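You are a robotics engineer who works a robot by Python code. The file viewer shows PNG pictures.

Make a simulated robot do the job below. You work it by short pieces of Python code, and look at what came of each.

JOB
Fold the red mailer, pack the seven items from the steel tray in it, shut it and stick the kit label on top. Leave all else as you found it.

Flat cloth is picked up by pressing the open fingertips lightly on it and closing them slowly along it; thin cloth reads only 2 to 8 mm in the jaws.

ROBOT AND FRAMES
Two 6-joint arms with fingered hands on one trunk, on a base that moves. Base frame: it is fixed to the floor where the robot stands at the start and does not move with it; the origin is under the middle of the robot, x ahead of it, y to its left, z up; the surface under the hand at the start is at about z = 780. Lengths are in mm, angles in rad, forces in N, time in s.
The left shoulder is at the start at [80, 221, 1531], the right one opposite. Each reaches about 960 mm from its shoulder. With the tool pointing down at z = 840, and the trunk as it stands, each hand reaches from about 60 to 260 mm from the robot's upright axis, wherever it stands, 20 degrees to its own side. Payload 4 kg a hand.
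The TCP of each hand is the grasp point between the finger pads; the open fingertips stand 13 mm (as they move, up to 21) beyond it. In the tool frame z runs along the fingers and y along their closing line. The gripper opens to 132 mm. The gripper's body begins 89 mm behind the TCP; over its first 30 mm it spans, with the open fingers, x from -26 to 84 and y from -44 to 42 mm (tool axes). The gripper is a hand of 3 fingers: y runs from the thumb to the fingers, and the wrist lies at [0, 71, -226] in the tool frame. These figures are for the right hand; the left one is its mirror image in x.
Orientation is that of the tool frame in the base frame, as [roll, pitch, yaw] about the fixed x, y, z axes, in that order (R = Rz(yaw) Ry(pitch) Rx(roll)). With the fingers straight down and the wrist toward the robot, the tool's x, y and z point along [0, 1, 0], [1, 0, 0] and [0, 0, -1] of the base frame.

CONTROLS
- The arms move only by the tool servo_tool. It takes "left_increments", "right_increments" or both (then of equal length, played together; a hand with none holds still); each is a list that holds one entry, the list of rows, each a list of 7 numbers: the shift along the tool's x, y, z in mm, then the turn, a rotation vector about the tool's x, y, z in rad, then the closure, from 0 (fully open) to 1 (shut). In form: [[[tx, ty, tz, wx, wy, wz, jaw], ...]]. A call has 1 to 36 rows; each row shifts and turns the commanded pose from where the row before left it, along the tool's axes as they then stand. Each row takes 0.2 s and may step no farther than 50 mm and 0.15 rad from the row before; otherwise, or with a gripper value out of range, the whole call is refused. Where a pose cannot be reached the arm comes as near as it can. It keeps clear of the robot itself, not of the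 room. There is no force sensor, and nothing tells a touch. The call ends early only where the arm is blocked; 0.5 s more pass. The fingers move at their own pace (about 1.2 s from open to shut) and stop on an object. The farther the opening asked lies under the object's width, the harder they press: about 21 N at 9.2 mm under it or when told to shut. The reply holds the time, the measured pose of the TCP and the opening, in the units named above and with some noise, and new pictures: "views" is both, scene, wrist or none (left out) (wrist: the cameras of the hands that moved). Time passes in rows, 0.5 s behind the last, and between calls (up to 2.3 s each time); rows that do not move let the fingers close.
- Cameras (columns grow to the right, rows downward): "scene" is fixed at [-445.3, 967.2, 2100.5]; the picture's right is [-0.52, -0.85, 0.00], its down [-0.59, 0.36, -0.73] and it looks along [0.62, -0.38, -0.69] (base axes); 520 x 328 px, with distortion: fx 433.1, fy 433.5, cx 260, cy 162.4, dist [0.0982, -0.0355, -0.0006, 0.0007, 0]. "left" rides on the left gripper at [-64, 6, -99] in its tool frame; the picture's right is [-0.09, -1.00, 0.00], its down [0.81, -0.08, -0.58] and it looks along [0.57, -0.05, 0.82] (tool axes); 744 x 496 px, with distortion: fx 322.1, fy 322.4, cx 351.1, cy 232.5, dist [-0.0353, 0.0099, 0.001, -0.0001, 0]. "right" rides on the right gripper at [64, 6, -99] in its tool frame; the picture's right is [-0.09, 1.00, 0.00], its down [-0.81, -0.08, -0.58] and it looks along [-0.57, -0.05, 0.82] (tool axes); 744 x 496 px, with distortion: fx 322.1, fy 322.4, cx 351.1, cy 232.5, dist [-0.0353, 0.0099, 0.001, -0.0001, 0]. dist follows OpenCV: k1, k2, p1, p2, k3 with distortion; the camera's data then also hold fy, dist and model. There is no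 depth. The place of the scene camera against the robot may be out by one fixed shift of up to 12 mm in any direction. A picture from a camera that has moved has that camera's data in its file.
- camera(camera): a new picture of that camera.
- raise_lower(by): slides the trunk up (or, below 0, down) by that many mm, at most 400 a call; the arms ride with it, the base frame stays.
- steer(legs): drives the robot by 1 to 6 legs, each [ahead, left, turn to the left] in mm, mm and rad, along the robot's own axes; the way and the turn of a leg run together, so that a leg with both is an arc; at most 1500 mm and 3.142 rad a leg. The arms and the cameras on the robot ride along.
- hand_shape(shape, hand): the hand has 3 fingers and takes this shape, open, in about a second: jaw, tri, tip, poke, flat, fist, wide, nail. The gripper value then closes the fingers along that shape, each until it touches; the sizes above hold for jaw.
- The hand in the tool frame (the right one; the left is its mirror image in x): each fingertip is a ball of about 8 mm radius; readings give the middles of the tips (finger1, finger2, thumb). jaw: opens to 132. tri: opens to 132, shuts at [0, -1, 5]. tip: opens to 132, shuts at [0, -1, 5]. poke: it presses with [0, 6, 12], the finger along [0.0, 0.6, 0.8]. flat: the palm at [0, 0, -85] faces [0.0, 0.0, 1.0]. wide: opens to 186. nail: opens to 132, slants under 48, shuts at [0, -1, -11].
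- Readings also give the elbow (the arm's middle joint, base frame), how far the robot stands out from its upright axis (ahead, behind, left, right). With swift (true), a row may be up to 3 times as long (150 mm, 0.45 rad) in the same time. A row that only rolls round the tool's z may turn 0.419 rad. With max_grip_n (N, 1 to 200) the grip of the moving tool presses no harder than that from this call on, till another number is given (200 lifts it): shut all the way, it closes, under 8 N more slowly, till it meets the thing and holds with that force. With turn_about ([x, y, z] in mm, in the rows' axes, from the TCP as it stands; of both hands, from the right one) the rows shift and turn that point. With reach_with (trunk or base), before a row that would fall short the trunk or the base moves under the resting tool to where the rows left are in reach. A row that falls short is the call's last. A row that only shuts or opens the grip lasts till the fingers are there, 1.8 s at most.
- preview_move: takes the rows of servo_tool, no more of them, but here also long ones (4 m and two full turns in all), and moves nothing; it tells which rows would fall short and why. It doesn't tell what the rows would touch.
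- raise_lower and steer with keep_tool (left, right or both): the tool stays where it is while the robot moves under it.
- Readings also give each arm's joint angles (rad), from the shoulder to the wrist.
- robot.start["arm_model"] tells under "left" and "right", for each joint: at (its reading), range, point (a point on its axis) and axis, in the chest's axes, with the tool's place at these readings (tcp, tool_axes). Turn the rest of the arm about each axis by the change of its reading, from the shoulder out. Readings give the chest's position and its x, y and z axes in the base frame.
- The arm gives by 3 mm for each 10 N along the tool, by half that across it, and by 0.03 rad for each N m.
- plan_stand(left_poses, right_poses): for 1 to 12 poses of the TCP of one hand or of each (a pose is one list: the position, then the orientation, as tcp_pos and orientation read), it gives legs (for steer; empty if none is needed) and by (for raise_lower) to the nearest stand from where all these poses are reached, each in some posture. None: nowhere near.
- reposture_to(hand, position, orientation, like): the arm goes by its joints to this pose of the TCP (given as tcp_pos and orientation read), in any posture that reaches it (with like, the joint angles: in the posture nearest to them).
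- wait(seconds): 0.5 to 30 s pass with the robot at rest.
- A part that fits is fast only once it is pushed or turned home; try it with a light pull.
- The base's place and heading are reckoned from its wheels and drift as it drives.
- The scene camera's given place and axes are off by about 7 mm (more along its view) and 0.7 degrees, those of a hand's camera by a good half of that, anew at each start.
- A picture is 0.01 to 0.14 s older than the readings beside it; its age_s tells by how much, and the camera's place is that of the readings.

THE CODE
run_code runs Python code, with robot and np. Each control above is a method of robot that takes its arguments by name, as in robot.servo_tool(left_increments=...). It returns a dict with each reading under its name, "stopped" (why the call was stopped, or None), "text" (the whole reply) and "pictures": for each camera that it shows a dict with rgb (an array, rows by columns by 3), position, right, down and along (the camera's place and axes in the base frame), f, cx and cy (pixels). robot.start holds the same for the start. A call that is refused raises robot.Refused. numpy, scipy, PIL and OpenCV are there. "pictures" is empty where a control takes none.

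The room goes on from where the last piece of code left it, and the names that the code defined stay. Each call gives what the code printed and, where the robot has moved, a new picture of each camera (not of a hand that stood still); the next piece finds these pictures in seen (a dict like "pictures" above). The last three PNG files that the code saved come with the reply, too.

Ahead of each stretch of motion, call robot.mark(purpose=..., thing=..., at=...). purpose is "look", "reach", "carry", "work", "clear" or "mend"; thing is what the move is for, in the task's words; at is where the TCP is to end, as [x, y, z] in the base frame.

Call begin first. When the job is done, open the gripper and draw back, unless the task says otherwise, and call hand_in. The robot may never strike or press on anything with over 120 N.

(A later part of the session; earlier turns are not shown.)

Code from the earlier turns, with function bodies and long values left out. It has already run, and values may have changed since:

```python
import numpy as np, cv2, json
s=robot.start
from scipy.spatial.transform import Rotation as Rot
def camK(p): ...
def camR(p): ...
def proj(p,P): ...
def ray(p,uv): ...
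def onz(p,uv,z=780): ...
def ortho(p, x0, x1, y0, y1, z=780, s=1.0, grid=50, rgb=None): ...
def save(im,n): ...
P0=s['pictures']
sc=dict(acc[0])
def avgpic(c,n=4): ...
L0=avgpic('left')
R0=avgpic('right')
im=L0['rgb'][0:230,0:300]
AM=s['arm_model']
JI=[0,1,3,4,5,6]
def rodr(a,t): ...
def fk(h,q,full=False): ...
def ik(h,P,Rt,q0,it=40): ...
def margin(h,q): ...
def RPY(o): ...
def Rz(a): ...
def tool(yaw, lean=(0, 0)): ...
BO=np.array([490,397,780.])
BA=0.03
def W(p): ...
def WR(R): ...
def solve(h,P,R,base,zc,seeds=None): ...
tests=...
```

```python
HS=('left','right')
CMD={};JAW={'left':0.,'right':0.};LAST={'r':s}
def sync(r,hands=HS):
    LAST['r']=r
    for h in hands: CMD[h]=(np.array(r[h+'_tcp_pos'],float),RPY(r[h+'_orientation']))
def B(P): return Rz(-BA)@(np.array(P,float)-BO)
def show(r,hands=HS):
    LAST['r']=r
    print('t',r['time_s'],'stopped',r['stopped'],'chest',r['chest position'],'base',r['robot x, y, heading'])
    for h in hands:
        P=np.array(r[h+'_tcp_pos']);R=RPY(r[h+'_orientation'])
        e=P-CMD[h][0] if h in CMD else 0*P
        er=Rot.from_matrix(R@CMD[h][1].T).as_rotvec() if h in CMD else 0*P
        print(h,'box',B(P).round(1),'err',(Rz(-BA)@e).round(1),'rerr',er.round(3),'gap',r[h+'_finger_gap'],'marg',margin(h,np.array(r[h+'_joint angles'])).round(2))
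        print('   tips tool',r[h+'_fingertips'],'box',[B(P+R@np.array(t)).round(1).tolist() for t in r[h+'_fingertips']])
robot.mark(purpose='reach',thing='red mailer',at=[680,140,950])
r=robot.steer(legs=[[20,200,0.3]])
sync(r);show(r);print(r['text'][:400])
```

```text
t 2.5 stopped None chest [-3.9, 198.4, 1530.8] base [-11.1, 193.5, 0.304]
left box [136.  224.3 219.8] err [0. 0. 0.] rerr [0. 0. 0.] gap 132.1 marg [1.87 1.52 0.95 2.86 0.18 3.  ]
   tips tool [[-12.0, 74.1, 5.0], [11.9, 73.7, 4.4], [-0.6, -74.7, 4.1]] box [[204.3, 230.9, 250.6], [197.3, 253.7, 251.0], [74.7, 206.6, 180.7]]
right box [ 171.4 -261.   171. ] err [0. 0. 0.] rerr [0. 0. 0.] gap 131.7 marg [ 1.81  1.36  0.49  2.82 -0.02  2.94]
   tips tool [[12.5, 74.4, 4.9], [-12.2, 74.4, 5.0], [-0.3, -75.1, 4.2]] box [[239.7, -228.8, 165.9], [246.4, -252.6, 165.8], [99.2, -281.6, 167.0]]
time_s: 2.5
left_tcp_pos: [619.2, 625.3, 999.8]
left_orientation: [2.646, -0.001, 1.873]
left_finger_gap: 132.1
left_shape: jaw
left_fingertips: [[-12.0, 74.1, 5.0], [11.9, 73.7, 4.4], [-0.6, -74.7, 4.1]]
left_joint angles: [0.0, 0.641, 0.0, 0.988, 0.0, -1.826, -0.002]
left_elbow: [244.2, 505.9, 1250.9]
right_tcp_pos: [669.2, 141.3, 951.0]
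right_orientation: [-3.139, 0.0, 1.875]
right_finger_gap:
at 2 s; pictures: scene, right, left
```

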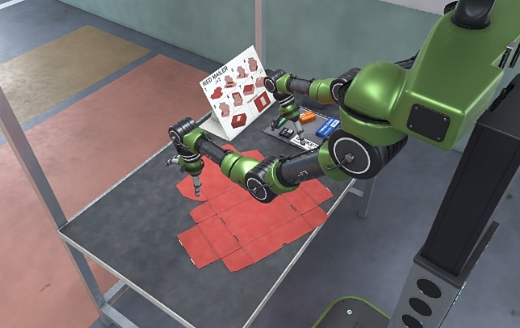

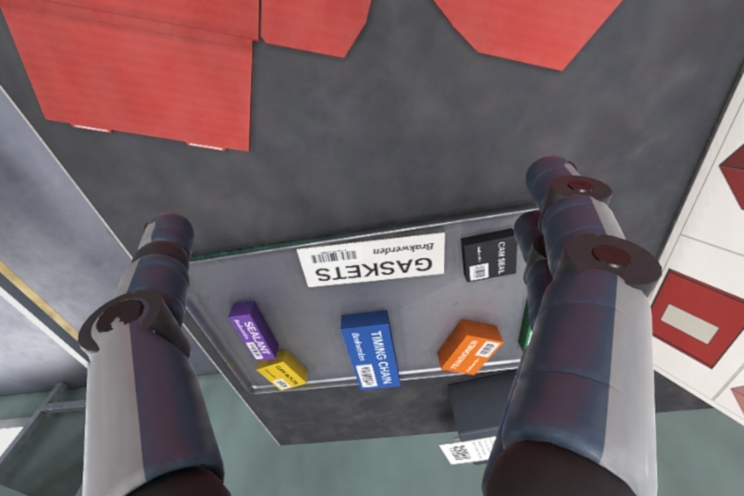

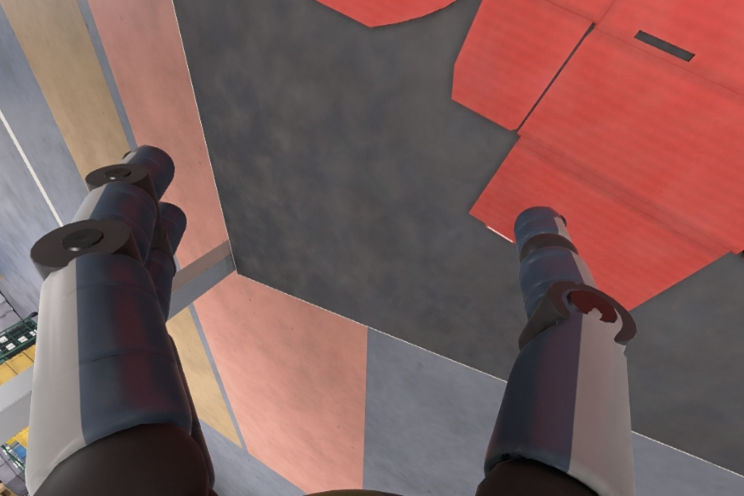

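```python
L1=avgpic('left');R1=avgpic('right');S1=avgpic('scene',8)
save(cv2.resize(S1['rgb'][35:150,190:300],None,fx=9,fy=9,interpolation=cv2.INTER_CUBIC),'a.png')
save(ortho(R1,400,1050,-400,260,s=1.8),'b.png')
save(ortho(L1,380,780,480,780,s=2.5),'c.png')
```

```text
at 2 s; pictures: a.png, b.png, c.png
```

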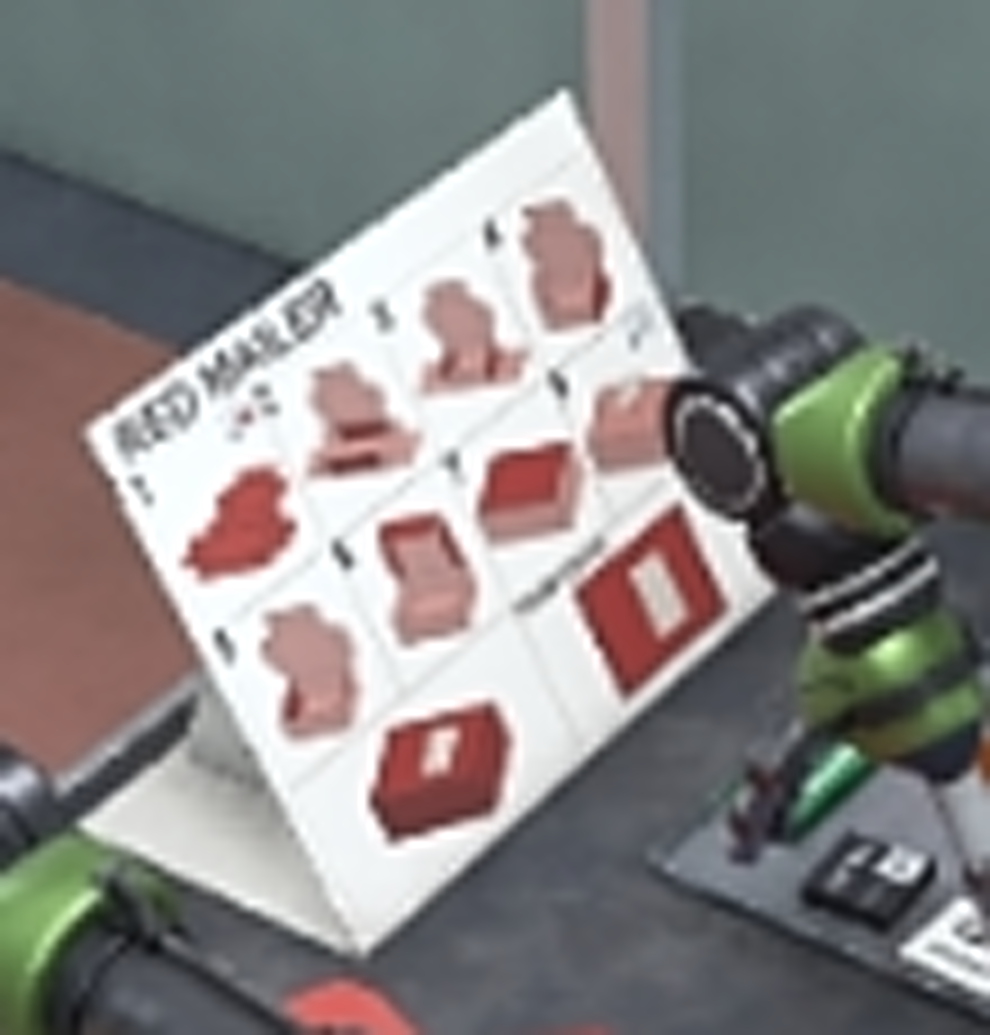

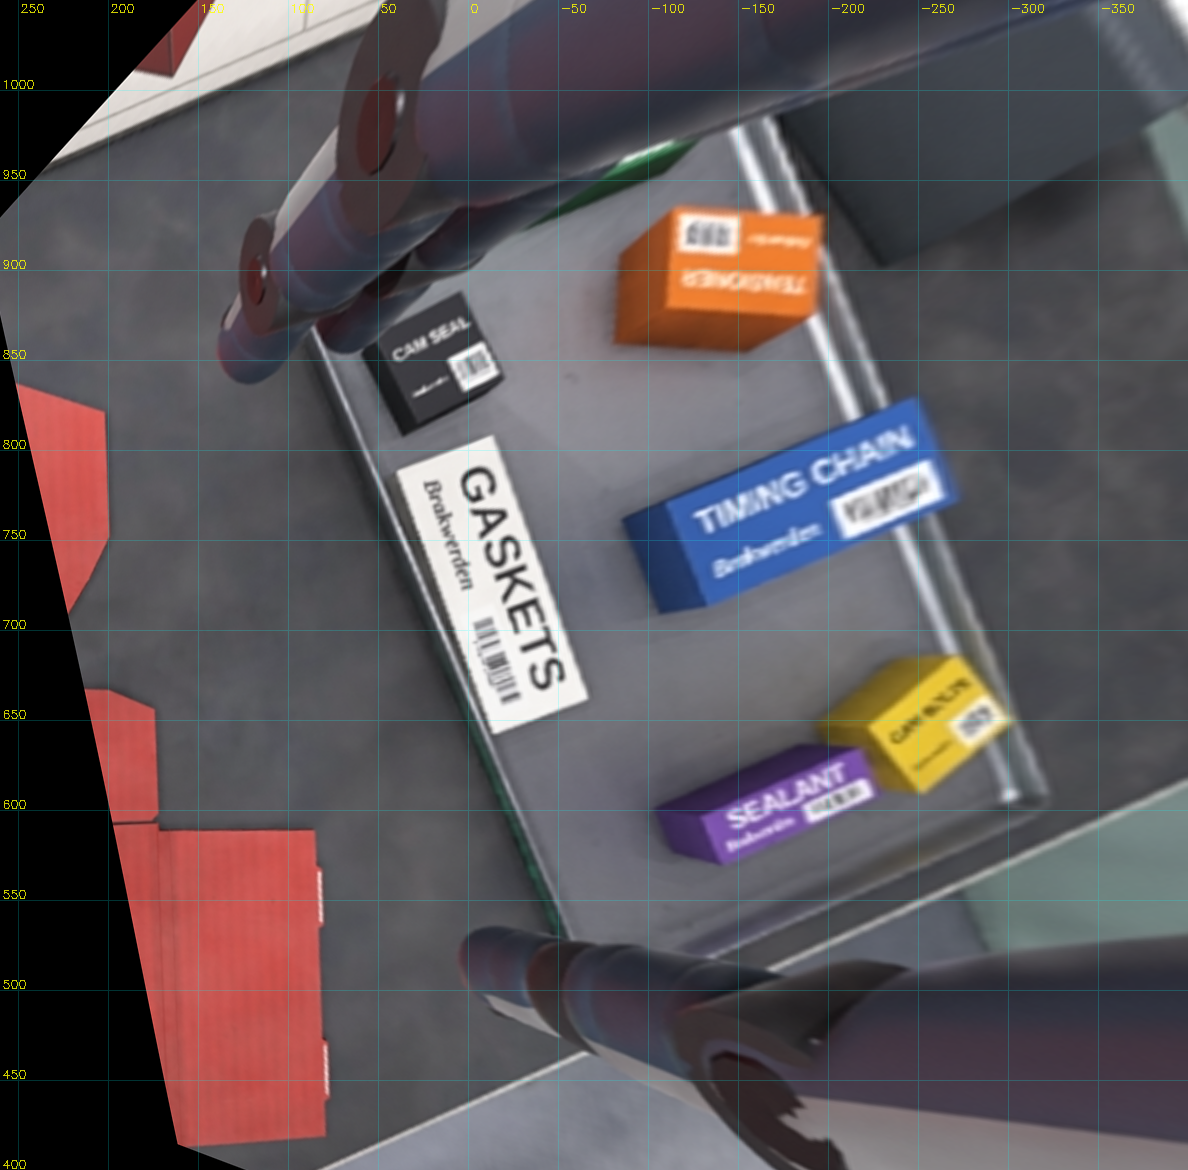

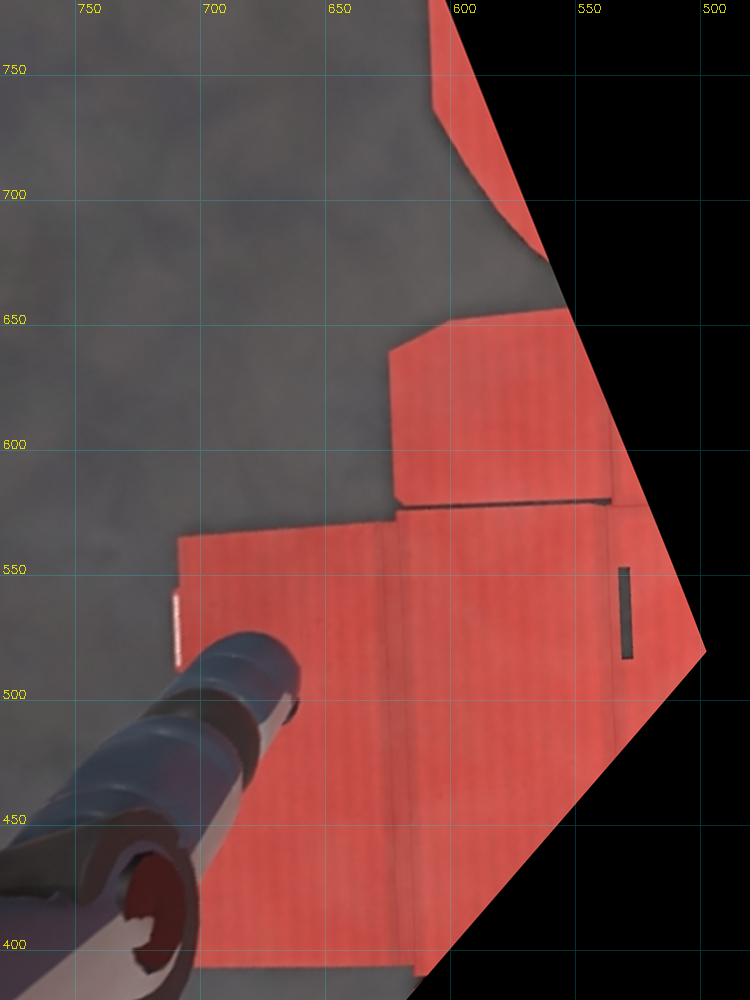

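```python
BO=np.array([491.5,394.2,780.]);BA=0.036
def mir(pl): return [(u,-v) for u,v in pl]
def build():
    a,b,H=92.,139.5,81.
    M={}
    M['base']=(None,None,None,[(-a,-b),(a,-b),(a,b),(-a,b)])
    e=136.
    M['front']=('base',(-a,0),(0,1,0),[(-a,-e),(-a,e),(-a-H,e),(-a-H,-e)])
    M['back']=('base',(a,0),(0,-1,0),[(a,-e),(a,e),(a+H,e),(a+H,-e)])
    l0=a+H;l1=l0+181;w=128.
    M['lid']=('back',(l0,0),(0,-1,0),[(l0,-w),(l0,w),(l1,w),(l1,-w)])
    M['tuck']=('lid',(l1,0),(0,-1,0),[(l1,-124),(l1,124),(l1+57,124),(l1+71,118),(l1+77,104),(l1+77,-104),(l1+71,-118),(l1+57,-124)])
    for n,sg in(('L',1),('R',-1)):
        f=(lambda pl:pl) if sg>0 else mir
        ear=[(a+2.5,e),(a+2.5,e+86),(a+6,e+89),(a+64,e+89),(a+76,e+64),(a+79,e)]
        M['earB'+n]=('back',(0,sg*e),(sg,0,0),f(ear))
        M['earF'+n]=('front',(0,sg*e),(sg,0,0),f([(-u,v) for u,v in ear]))
        M['out'+n]=('base',(0,sg*b),(sg,0,0),f([(-93,b),(93,b),(93,b+83),(-93,b+83)]))
        M['strip'+n]=('out'+n,(0,sg*(b+83)),(sg,0,0),f([(-89,b+83),(89,b+83),(89,b+91),(-89,b+91)]))
        M['in'+n]=('strip'+n,(0,sg*(b+91)),(sg,0,0),f([(-89,b+91),(89,b+91),(85,b+172),(62,b+172),(62,b+175),(30,b+175),(30,b+172),(-30,b+172),(-30,b+175),(-62,b+175),(-62,b+172),(-85,b+172)]))
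        M['flap'+n]=('lid',(0,sg*w),(sg,0,0),f([(l0+2,w),(l0+5,w+15),(l0+20,w+36),(l0+45,w+56),(l0+80,w+75),(l0+148,w+75),(l1-6,w)]))
    return M
MOD=build()
def frames(ang):
    T={}
    for n,(par,hp,ax,pl) in MOD.items():
        if par is None: T[n]=(np.eye(3),np.array([0,0,1.]));continue
        R,t=T[par];Ri=rodr(ax,np.radians(ang.get(n,0)));p=np.array([hp[0],hp[1],0.])
        T[n]=(R@Ri,t+R@(p-Ri@p))
    return T
def pt(n,uv,ang,off=0):
    R,t=frames(ang)[n];return R@np.array([uv[0],uv[1],off])+t
def polys(ang):
    T=frames(ang);return {n:np.array([T[n][0]@np.array([u,v,0.])+T[n][1] for u,v in MOD[n][3]]) for n in MOD}
def Wn(P): return BO+np.asarray(P,float)@Rz(BA).T
def overlay(p,ang,sc=2,crop=None,names=None,extra=None):
    im=cv2.resize(p['rgb'],None,fx=sc,fy=sc,interpolation=cv2.INTER_CUBIC)
    pls=polys(ang)
    if names: pls={n:pls[n] for n in names}
    if extra: pls.update(extra)
    for n,pl in pls.items():
        for i in range(len(pl)):
            seg=np.linspace(pl[i],pl[(i+1)%len(pl)],24);uv=(proj(p,Wn(seg))+0.5)*sc-0.5
            for j in range(23):
                if np.abs(uv[j:j+2]).max()<5000: cv2.line(im,tuple((uv[j]*16).astype(int).tolist()),tuple((uv[j+1]*16).astype(int).tolist()),(0,255,255),1,cv2.LINE_AA,4)
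    if crop: im=im[int(crop[1]*sc):int(crop[3]*sc),int(crop[0]*sc):int(crop[2]*sc)]
    return im
save(overlay(L0,{}),'a.png');save(overlay(R1,{},3,(0,0,650,200)),'b.png');save(overlay(L1,{},3,(300,0,744,330)),'c.png')
```

```text
at 2 s; pictures: a.png, b.png, c.png
```

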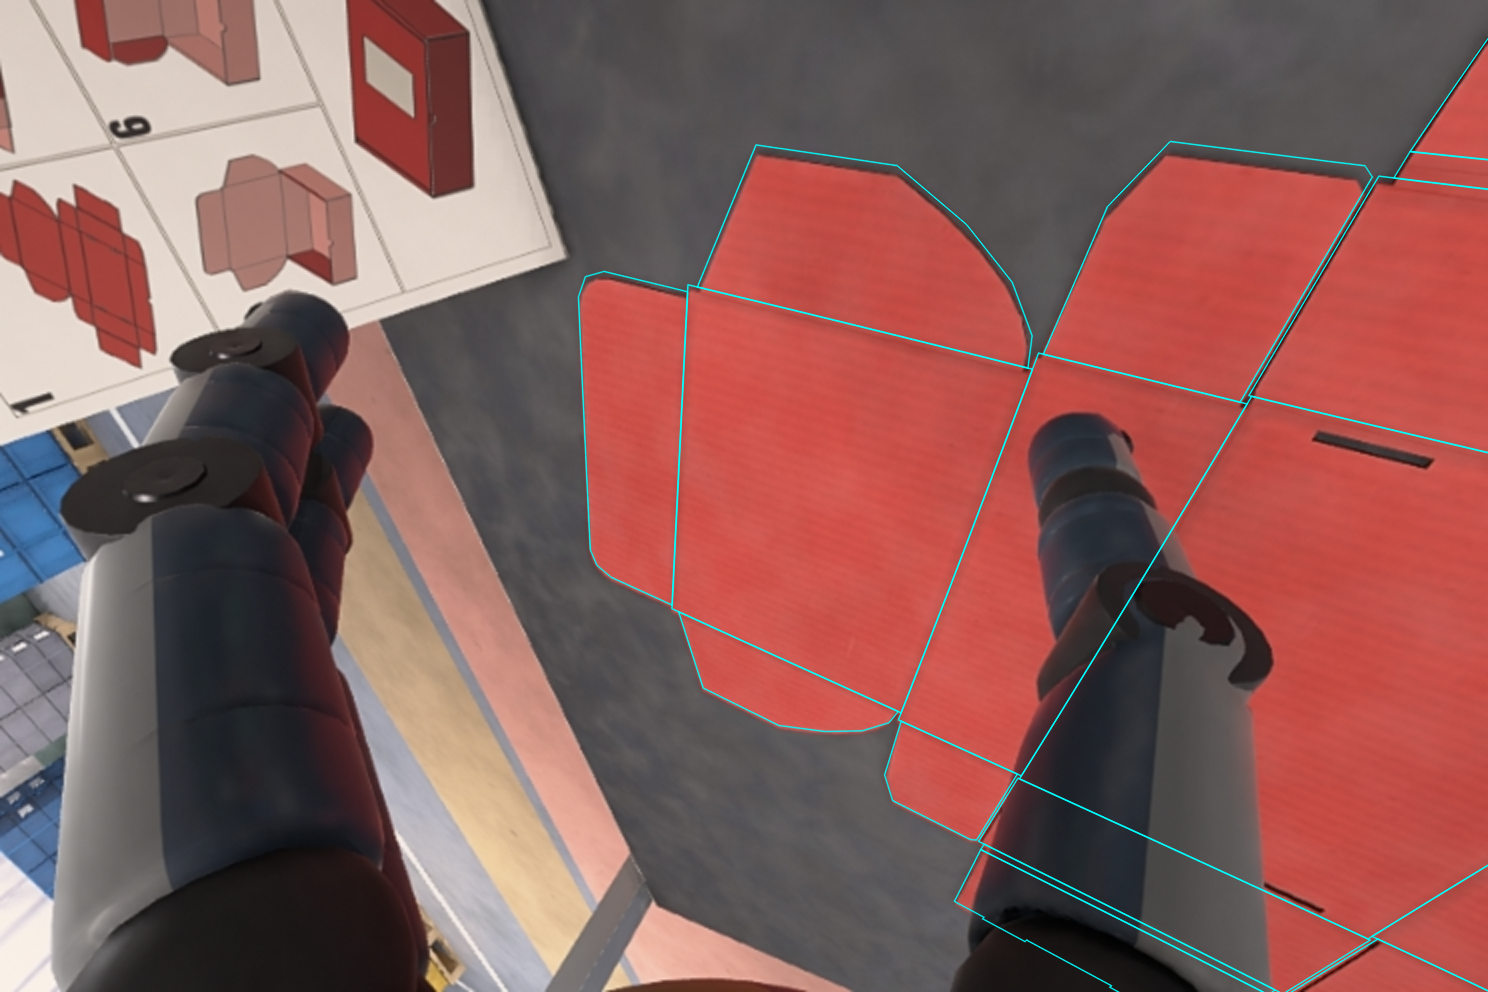

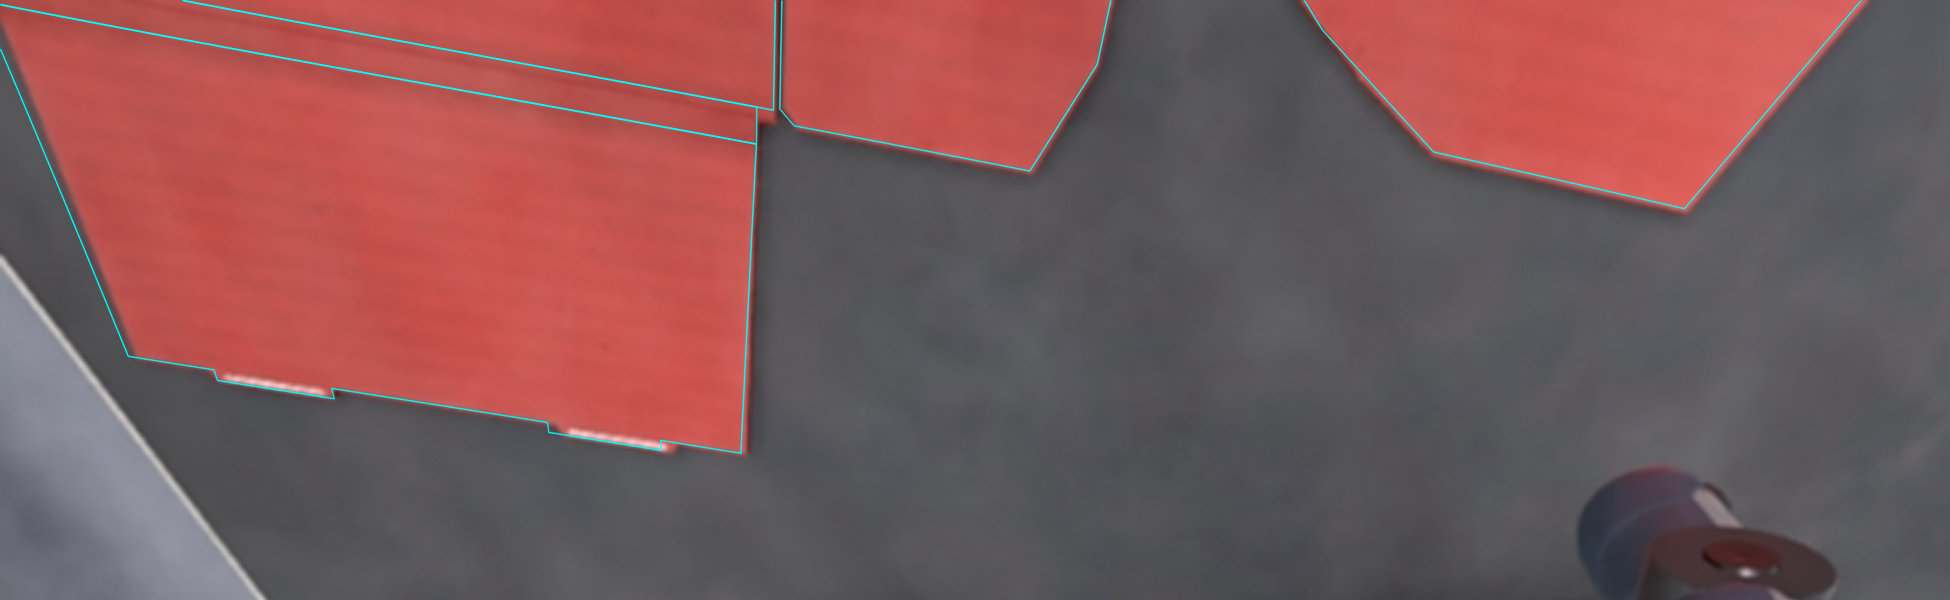

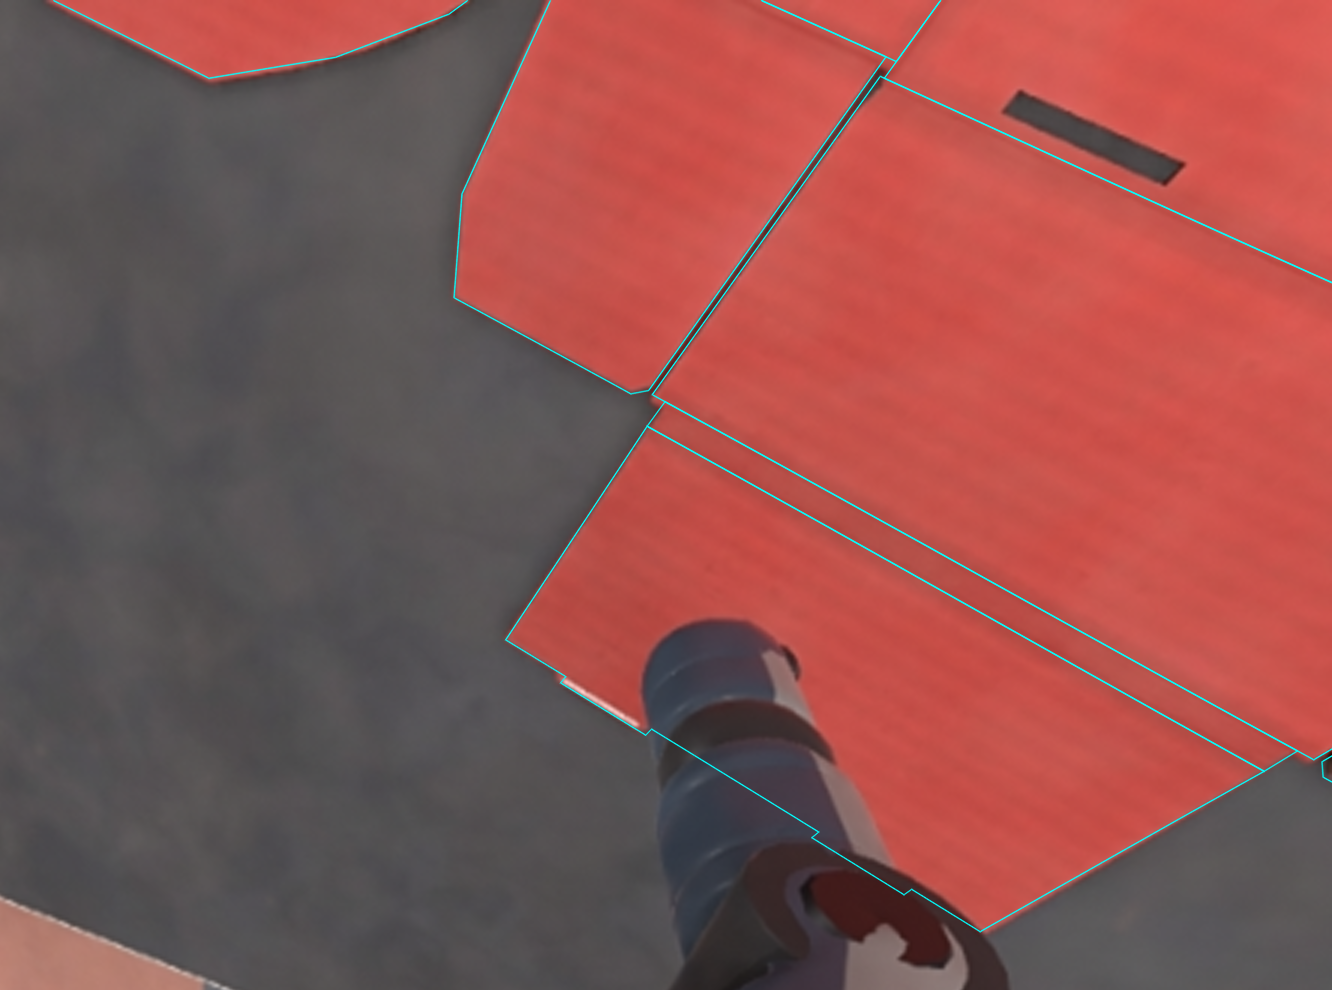

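```python
from scipy.spatial.transform import Slerp
def interp(h,wps,step=30.,astep=0.11,start=None):
    # wps: (P_base,R_base,jaw or None[,rows]); returns absolute poses per row
    P,R=start[:2] if start else CMD[h];j=start[2] if start else JAW[h];out=[]
    for w in wps:
        P2,R2=np.array(w[0],float),w[1];j2=j if w[2] is None else w[2]
        rv=Rot.from_matrix(R.T@R2).as_rotvec()
        n=int(max(1,np.ceil(np.linalg.norm(P2-P)/step-1e-6),np.ceil(np.linalg.norm(rv)/astep-1e-6),w[3] if len(w)>3 else 1))
        for i in range(1,n+1):
            f=i/n;out.append((P+f*(P2-P),R@Rot.from_rotvec(rv*f).as_matrix(),j+f*(j2-j)))
        P,R,j=P2,R2,j2
    return out
def torows(h,seq,st=None):
    P,R=st or CMD[h];rows=[]
    for P2,R2,j in seq:
        rows.append([float(x) for x in np.r_[R.T@(P2-P),Rot.from_matrix(R.T@R2).as_rotvec(),np.clip(j,0,1)]]);P,R=P2,R2
    return rows
def check(h,seq,dz=0,r=None,verbose=True):
    r=r or LAST['r'];C=np.array(r['chest axes']).T;c=np.array(r['chest position'])+[0,0,dz];q=np.array(r[h+'_joint angles'],float);ms=[]
    for P,R,j in seq:
        q,e=ik(h,C.T@(P-c),C.T@R,q);m=margin(h,q);ms.append(m.min() if e<2e-3 else -e)
    ms=np.array(ms)
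    if verbose: print(h,'rows',len(seq),'min margin %.2f at %d'%(ms.min(),ms.argmin()),'end %.2f'%ms[-1],'q',q.round(2))
    return ms
def play(left=None,right=None,views='none',quiet=False,**kw):
    sq={h:list(x) for h,x in(('left',left),('right',right)) if x}
    n=max(len(x) for x in sq.values())
    for h in sq: sq[h]+=[sq[h][-1]]*(n-len(sq[h]))
    for i in range(0,n,36):
        a={h+'_increments':[torows(h,sq[h][i:i+36])] for h in sq}
        r=robot.servo_tool(views=views,**a,**kw) if views!='none' else robot.servo_tool(**a,**kw)
        for h in sq:
            P,R,j=sq[h][min(i+36,n)-1];CMD[h]=(P,R);JAW[h]=j
        LAST['r']=r
        if r['stopped']:
            print('STOPPED',r['stopped']);show(r,list(sq));sync(r,list(sq));raise RuntimeError('stopped')
    if not quiet: show(r,list(sq))
    return r
def bp(p,R,j=None,n=1): return (W(p),WR(R),j,n)
def gapj(g): return 1-g/132.
for dz in(0,-50,-100,-150):
    print(dz)
    check('right',interp('right',[bp((-170,-70,110),tool(0,(10,0)))]),dz)
    check('right',interp('right',[bp((-170,-70,110),tool(0,(10,0))),bp((-170,-70,5),tool(0,(10,0))),bp((-110,-70,70),tool(0,(10,0))),bp((-45,-70,60),tool(0,(10,0)))])[-10:],dz)
    check('left',interp('left',[bp((0,85,130),tool(90,(0,0))),bp((0,85,12),tool(90,(0,0)))]),dz)
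```

```text
0
right rows 14 min margin -0.26 at 4 end 0.11 q [-0.64 -0.    0.    1.59  0.43 -1.9   0.99]
right rows 10 min margin 0.18 at 0 end 0.24 q [-0.43  0.28  0.    1.09  0.33 -1.77  0.7 ]
left rows 17 min margin 0.13 at 4 end 0.41 q [-0.07  0.56  0.    0.44  0.72 -1.26  1.05]
-50
right rows 14 min margin -0.49 at 4 end -0.03 q [-0.64 -0.    0.    1.74  0.46 -2.01  1.06]
right rows 10 min margin 0.04 at 0 end 0.08 q [-0.43  0.24  0.    1.29  0.35 -1.93  0.76]
left rows 17 min margin -0.02 at 3 end 0.53 q [-0.07  0.4   0.    0.88  0.69 -1.48  1.23]
-100
right rows 14 min margin -0.75 at 3 end -0.20 q [-0.64  0.01  0.    1.87  0.5  -2.01  1.13]
right rows 10 min margin -0.11 at 0 end -0.08 q [-0.43  0.23  0.    1.45  0.37 -2.01  0.81]
left rows 17 min margin -0.19 at 3 end 0.39 q [-0.07  0.35  0.    1.12  0.68 -1.62  1.35]
-150
right rows 14 min margin -1.04 at 3 end -0.38 q [-0.63  0.06  0.    2.    0.56 -2.01  1.23]
right rows 10 min margin -0.28 at 0 end -0.25 q [-0.43  0.24  0.    1.59  0.41 -2.01  0.88]
left rows 17 min margin -0.36 at 3 end 0.27 q [-0.07  0.33  0.    1.3   0.69 -1.74  1.45]
at 2 s; pictures: none, as the robot has not moved
```

```python
robot.mark(purpose='reach',thing='red mailer front wall',at=W((-165,-70,50)).tolist())
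r=robot.hand_shape(shape='nail',hand='right');sync(r);show(r,['right'])
sr=interp('right',[bp((80,-215,125),tool(12,(22,0)),0.2,5),bp((-90,-110,85),tool(4,(20,0)),0.55,7),bp((-165,-70,50),tool(0,(10,0)),gapj(42),5)])
sl=interp('left',[bp((30,120,110),tool(70,(5,0)),0.9,12),bp((0,85,45),tool(90),1.0,5)])
a=check('right',sr);b=check('left',sl);print(a.round(2),b.round(2))
if a.min()>0.0 and b.min()>0.0:
    r=play(sl,sr)
```

```text
t 3.4 stopped None chest [-5.3, 199.4, 1530.8] base [-11.1, 193.4, 0.304]
right box [ 168.7 -258.3  170. ] err [0. 0. 0.] rerr [0. 0. 0.] gap 131.7 marg [ 1.81  1.36  0.49  2.82 -0.02  2.94]
   tips tool [[12.5, 74.4, 4.9], [-12.2, 74.4, 5.0], [-0.3, -75.1, 4.2]] box [[237.1, -226.6, 164.9], [243.7, -250.4, 164.8], [96.4, -278.5, 166.0]]
right rows 17 min margin -0.06 at 1 end 0.27 q [-0.63  0.04  0.    1.37  0.41 -1.74  0.9 ]
left rows 17 min margin 0.17 at 3 end 0.59 q [-0.07  0.44  0.    0.76  0.69 -1.42  1.18]
[-0.06 -0.06 -0.03  0.03  0.1   0.1   0.1   0.11  0.13  0.15  0.17  0.21  0.21  0.22  0.24  0.25  0.27] [0.19 0.17 0.17 0.17 0.17 0.18 0.19 0.2  0.22 0.24 0.27 0.3  0.35 0.41 0.47 0.53 0.59]
at 3 s; pictures: scene
```

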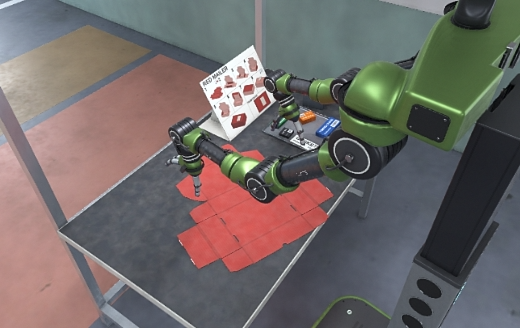

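```python
sync(robot.camera(camera='scene') if False else LAST['r'])
sr=interp('right',[bp((165,-250,145),tool(14,(14,0)),0.1,3),bp((80,-205,120),tool(11,(23,0)),0.25,4),bp((-90,-110,85),tool(4,(20,0)),0.55,7),bp((-165,-70,50),tool(0,(10,0)),gapj(42),4)])
a=check('right',sr);print(a.round(2))
if a.min()>0.0:
    r=play(sl,sr)
```

```text
right rows 18 min margin 0.01 at 0 end 0.27 q [-0.63  0.04  0.    1.37  0.41 -1.74  0.9 ]
[0.01 0.03 0.08 0.07 0.08 0.1  0.13 0.13 0.13 0.13 0.14 0.16 0.18 0.21 0.22 0.23 0.25 0.27]
t 8.4 stopped None chest [-7.3, 198.9, 1529.6] base [-11.1, 193.4, 0.304]
left box [-0.6 84.3 47.7] err [-0.6 -0.7  2.7] rerr [ 0.001 -0.002  0.002] gap 0.2 marg [1.8  1.57 0.78 2.17 0.57 1.8 ]
   tips tool [[-11.2, 1.7, 4.1], [12.1, 2.0, 4.3], [-0.5, -2.3, 1.0]] box [[10.6, 86.0, 43.6], [-12.7, 86.3, 43.4], [-0.1, 82.0, 46.7]]
right box [-168.2  -69.6   50.8] err [-3.2  0.4  0.8] rerr [ 0.002  0.001 -0.001] gap 42.7 marg [1.23 1.18 1.17 2.45 0.27 2.09]
   tips tool [[12.0, 28.8, -10.4], [-12.1, 28.9, -11.1], [0.3, -29.9, -11.6]] box [[-141.6, -57.6, 66.0], [-141.7, -81.7, 66.7], [-199.7, -69.3, 57.1]]
at 8 s; pictures: scene, right, left
```

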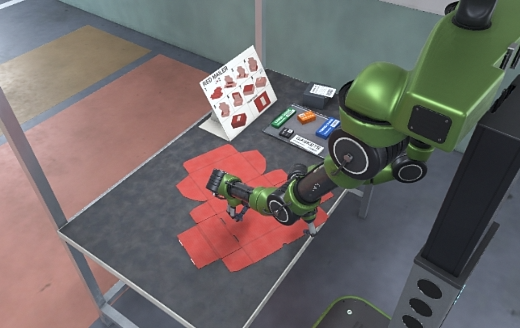

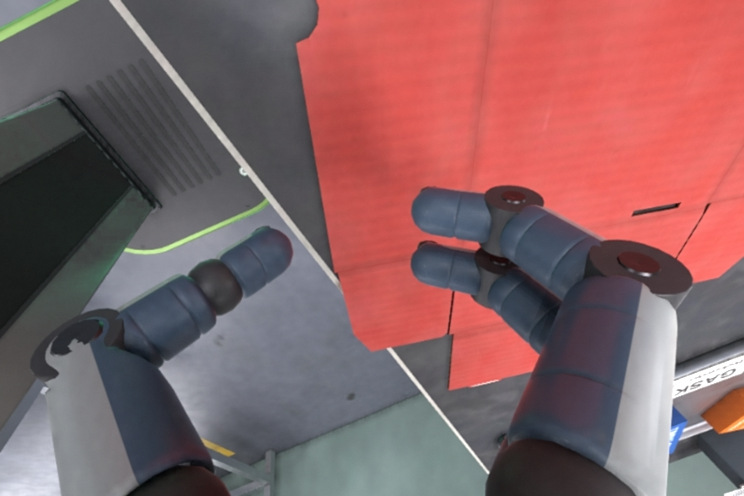

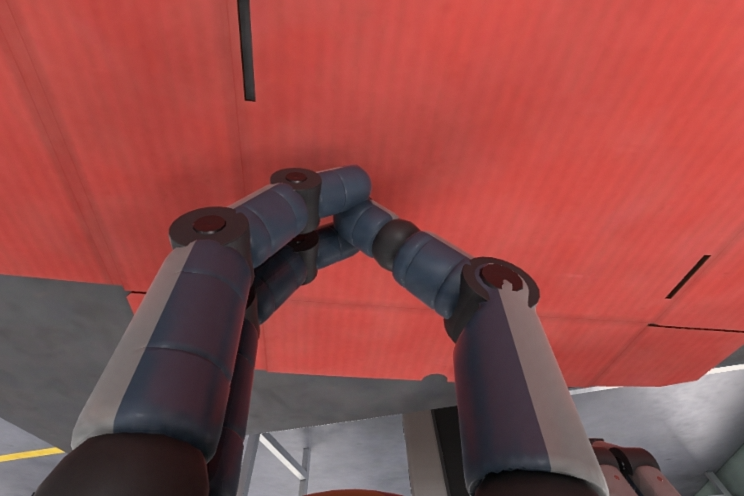

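```python
L2=avgpic('left');R2=avgpic('right');S2=avgpic('scene',6)
save(cv2.resize(R2['rgb'][160:350,180:560],None,fx=4,fy=4,interpolation=cv2.INTER_CUBIC),'a.png')
save(overlay(R2,{}),'b.png');save(overlay(L2,{}),'c.png')
r=robot.camera(camera='right');print([k for k in r]);
for h in HS: print(h,B(r[h+'_tcp_pos']) if h+'_tcp_pos' in r else None)
```

```text
['stopped', 'text', 'taken', 'pictures']
left None
right None
at 8 s; pictures: a.png, b.png, c.png
```

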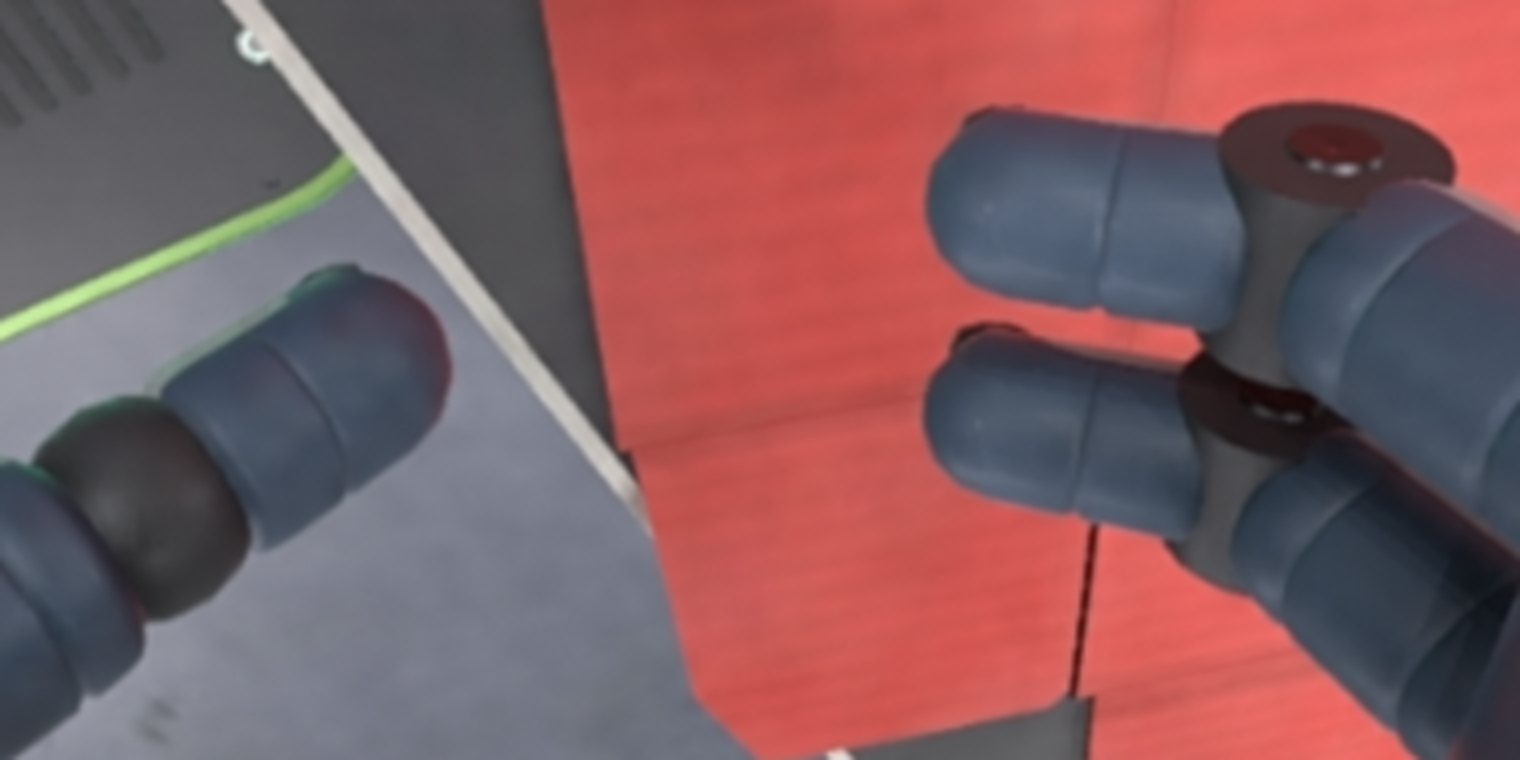

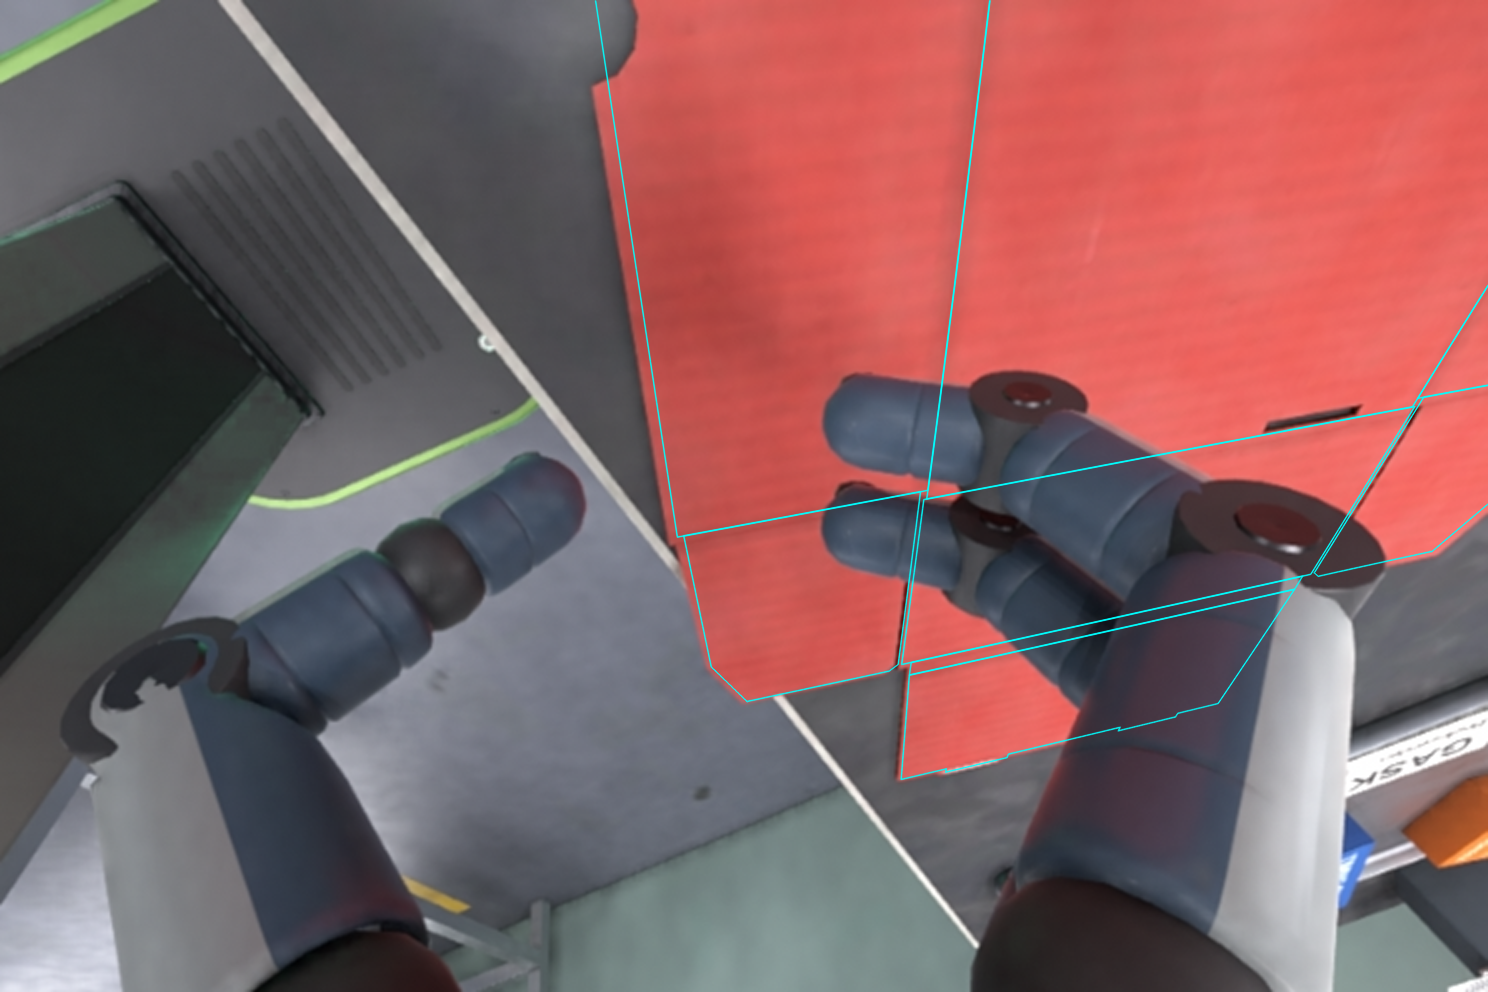

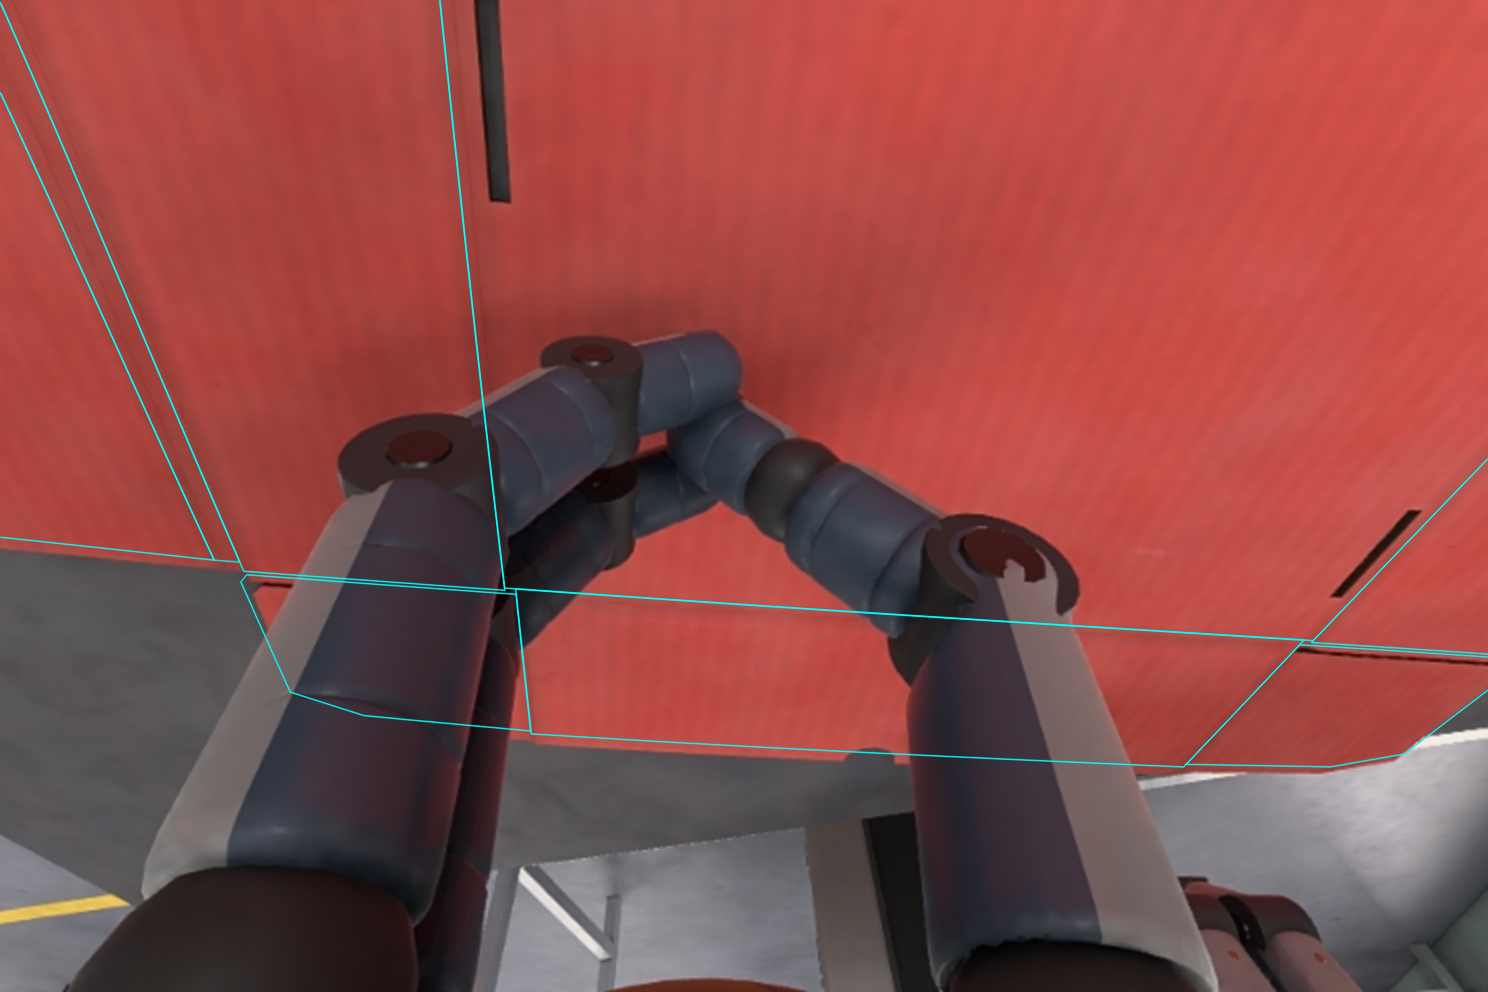

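```python
def toolcam(h):
    # nominal camera in the tool frame
    r=LAST['r'];p=P0[h];P=np.array(s[h+'_tcp_pos']);R=RPY(s[h+'_orientation'])
    q=dict(p);q['position']=R.T@(p['position']-P)
    for k in('right','down','along'):q[k]=R.T@p[k]
    return q
TC={h:toolcam(h) for h in HS}
print({k:TC['right'][k] for k in('position','right','down','along')})
def onx(h,uv,x):
    q=TC[h];d=ray(q,uv);o=q['position'];return o+d*((x-o[0])/d[:,0])[:,None]
print(proj(TC['right'],LAST['r']['right_fingertips']))
print('f1 dip',onx('right',[(514,197)],22),'pip',onx('right',[(639,263)],24))
print('f1 tip',onx('right',[(436,212)],12),'nail',onx('right',[(422,189),(436,187)],12))
print('f2 tip',onx('right',[(434,262)],-12),'nail',onx('right',[(419,245),(436,243)],-12))
print('thumb tip',onx('right',[(267,252)],0),'dip',onx('right',[(216,286)],0),'nail',onx('right',[(270,227),(253,232)],0),'pip',onx('right',[(68,340)],12))
print('L f1 dip',onx('left',[(296,178)],-22),'pip',onx('left',[(209,224)],-24),'th dip',onx('left',[(395,245)],0),'th pip',onx('left',[(502,278)],-12))
print('open f1 dip',onx('right',[(579,186)],22),'pip',onx('right',[(612,257)],24),'th dip',onx('right',[(160,258)],0),'th pip',onx('right',[(117,315)],12))
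print(B(onz(R2,[(297,43),(336,274),(452,292)],781.5)[0]),[B(x) for x in onz(R2,[(336,274),(452,292),(487,50)],781.5)])
```

```text
{'position': array([ 63.99 ,   8.121, -97.713]), 'right': array([-0.093,  0.996, -0.   ]), 'down': array([-0.814, -0.076, -0.575]), 'along': array([-0.573, -0.054,  0.818])}
[[432.751 202.029]
 [429.93  262.409]
 [257.047 247.917]]
f1 dip [[ 22.     44.805 -27.838]] pip [[ 24.     54.246 -56.316]]
f1 tip [[ 12.     28.534 -16.298]] nail [[12.    27.084 -1.375]
 [12.    31.88  -0.765]]
f2 tip [[-12.     30.304 -11.164]] nail [[-12.     26.801  -0.885]
 [-12.     33.297  -0.436]]
thumb tip [[  0.    -26.023 -13.899]] dip [[ -0.    -38.422 -28.701]] nail [[  0.    -28.178   1.217]
 [ -0.    -34.045  -1.23 ]] pip [[ 12.    -58.097 -55.503]]
L f1 dip [[-22.     18.158 -11.46 ]] pip [[-24.     32.999 -41.452]] th dip [[  0.    -15.754 -11.707]] th pip [[-12.    -38.877 -38.639]]
open f1 dip [[ 22.     62.5   -24.887]] pip [[ 24.     50.93  -54.313]] th dip [[ -0.    -64.187 -12.784]] th pip [[ 12.    -50.743 -49.136]]
[-175.725  -15.257    1.5  ] [array([-174.891, -139.961,    1.5  ]), array([ -96.154, -176.787,    1.5  ]), array([-92.919, -26.319,   1.5  ])]
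at 8 s; pictures: none, as the robot has not moved
```

```python
def campose(h,n=6):
    Ps=[];Rs=[]
    for i in range(n):
        p=robot.camera(camera=h)['pictures'][h];q=TC[h]
        R=camR(p).T@camR(q);U,_,V=np.linalg.svd(R);R=U@V
        Ps.append(p['position']-R@q['position']);Rs.append(R)
    return np.mean(Ps,0),Rot.from_matrix(np.array(Rs)).mean().as_matrix(),np.std(Ps,0)
for h in HS:
    P,R,sd=campose(h);print(h,B(P),sd)
sync(LAST['r'])
robot.mark(purpose='reach',thing='red mailer front wall',at=W((-155,-70,4)).tolist())
sl=interp('left',[bp((0,85,20),tool(90),1.0,3),bp((0,85,11),tool(90),1.0,3)])
sr=interp('right',[bp((-155,-70,13),tool(0,(10,0)),None,3),bp((-155,-70,4),tool(0,(10,0)),None,3)])
r=play(sl,sr)
```

```text
left [-1.991 84.516 47.029] [0. 0. 0.]
right [-169.992  -70.222   53.397] [0. 0. 0.]
t 10.3 stopped None chest [-10.2, 199.3, 1530.7] base [-11.2, 193.4, 0.304]
left box [ 1.6 87.5 13.7] err [1.6 2.5 2.7] rerr [ 0.002 -0.002  0.004] gap 0.2 marg [1.8  1.62 0.45 2.15 0.73 1.94]
   tips tool [[-12.1, 0.3, 3.0], [11.9, 1.5, 2.4], [-0.5, -2.3, 1.0]] box [[13.7, 87.8, 10.7], [-10.4, 89.0, 11.3], [2.1, 85.2, 12.7]]
right box [-155.5  -70.3    5.7] err [-0.5 -0.3  1.7] rerr [ 0.002  0.001 -0.001] gap 42.7 marg [1.26 1.25 1.13 2.46 0.4  2.18]
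   tips tool [[12.0, 28.8, -10.4], [-12.1, 28.9, -11.1], [0.3, -29.9, -11.6]] box [[-129.0, -58.4, 20.9], [-129.0, -82.5, 21.6], [-187.0, -70.0, 12.0]]
at 10 s; pictures: scene, right, left
```

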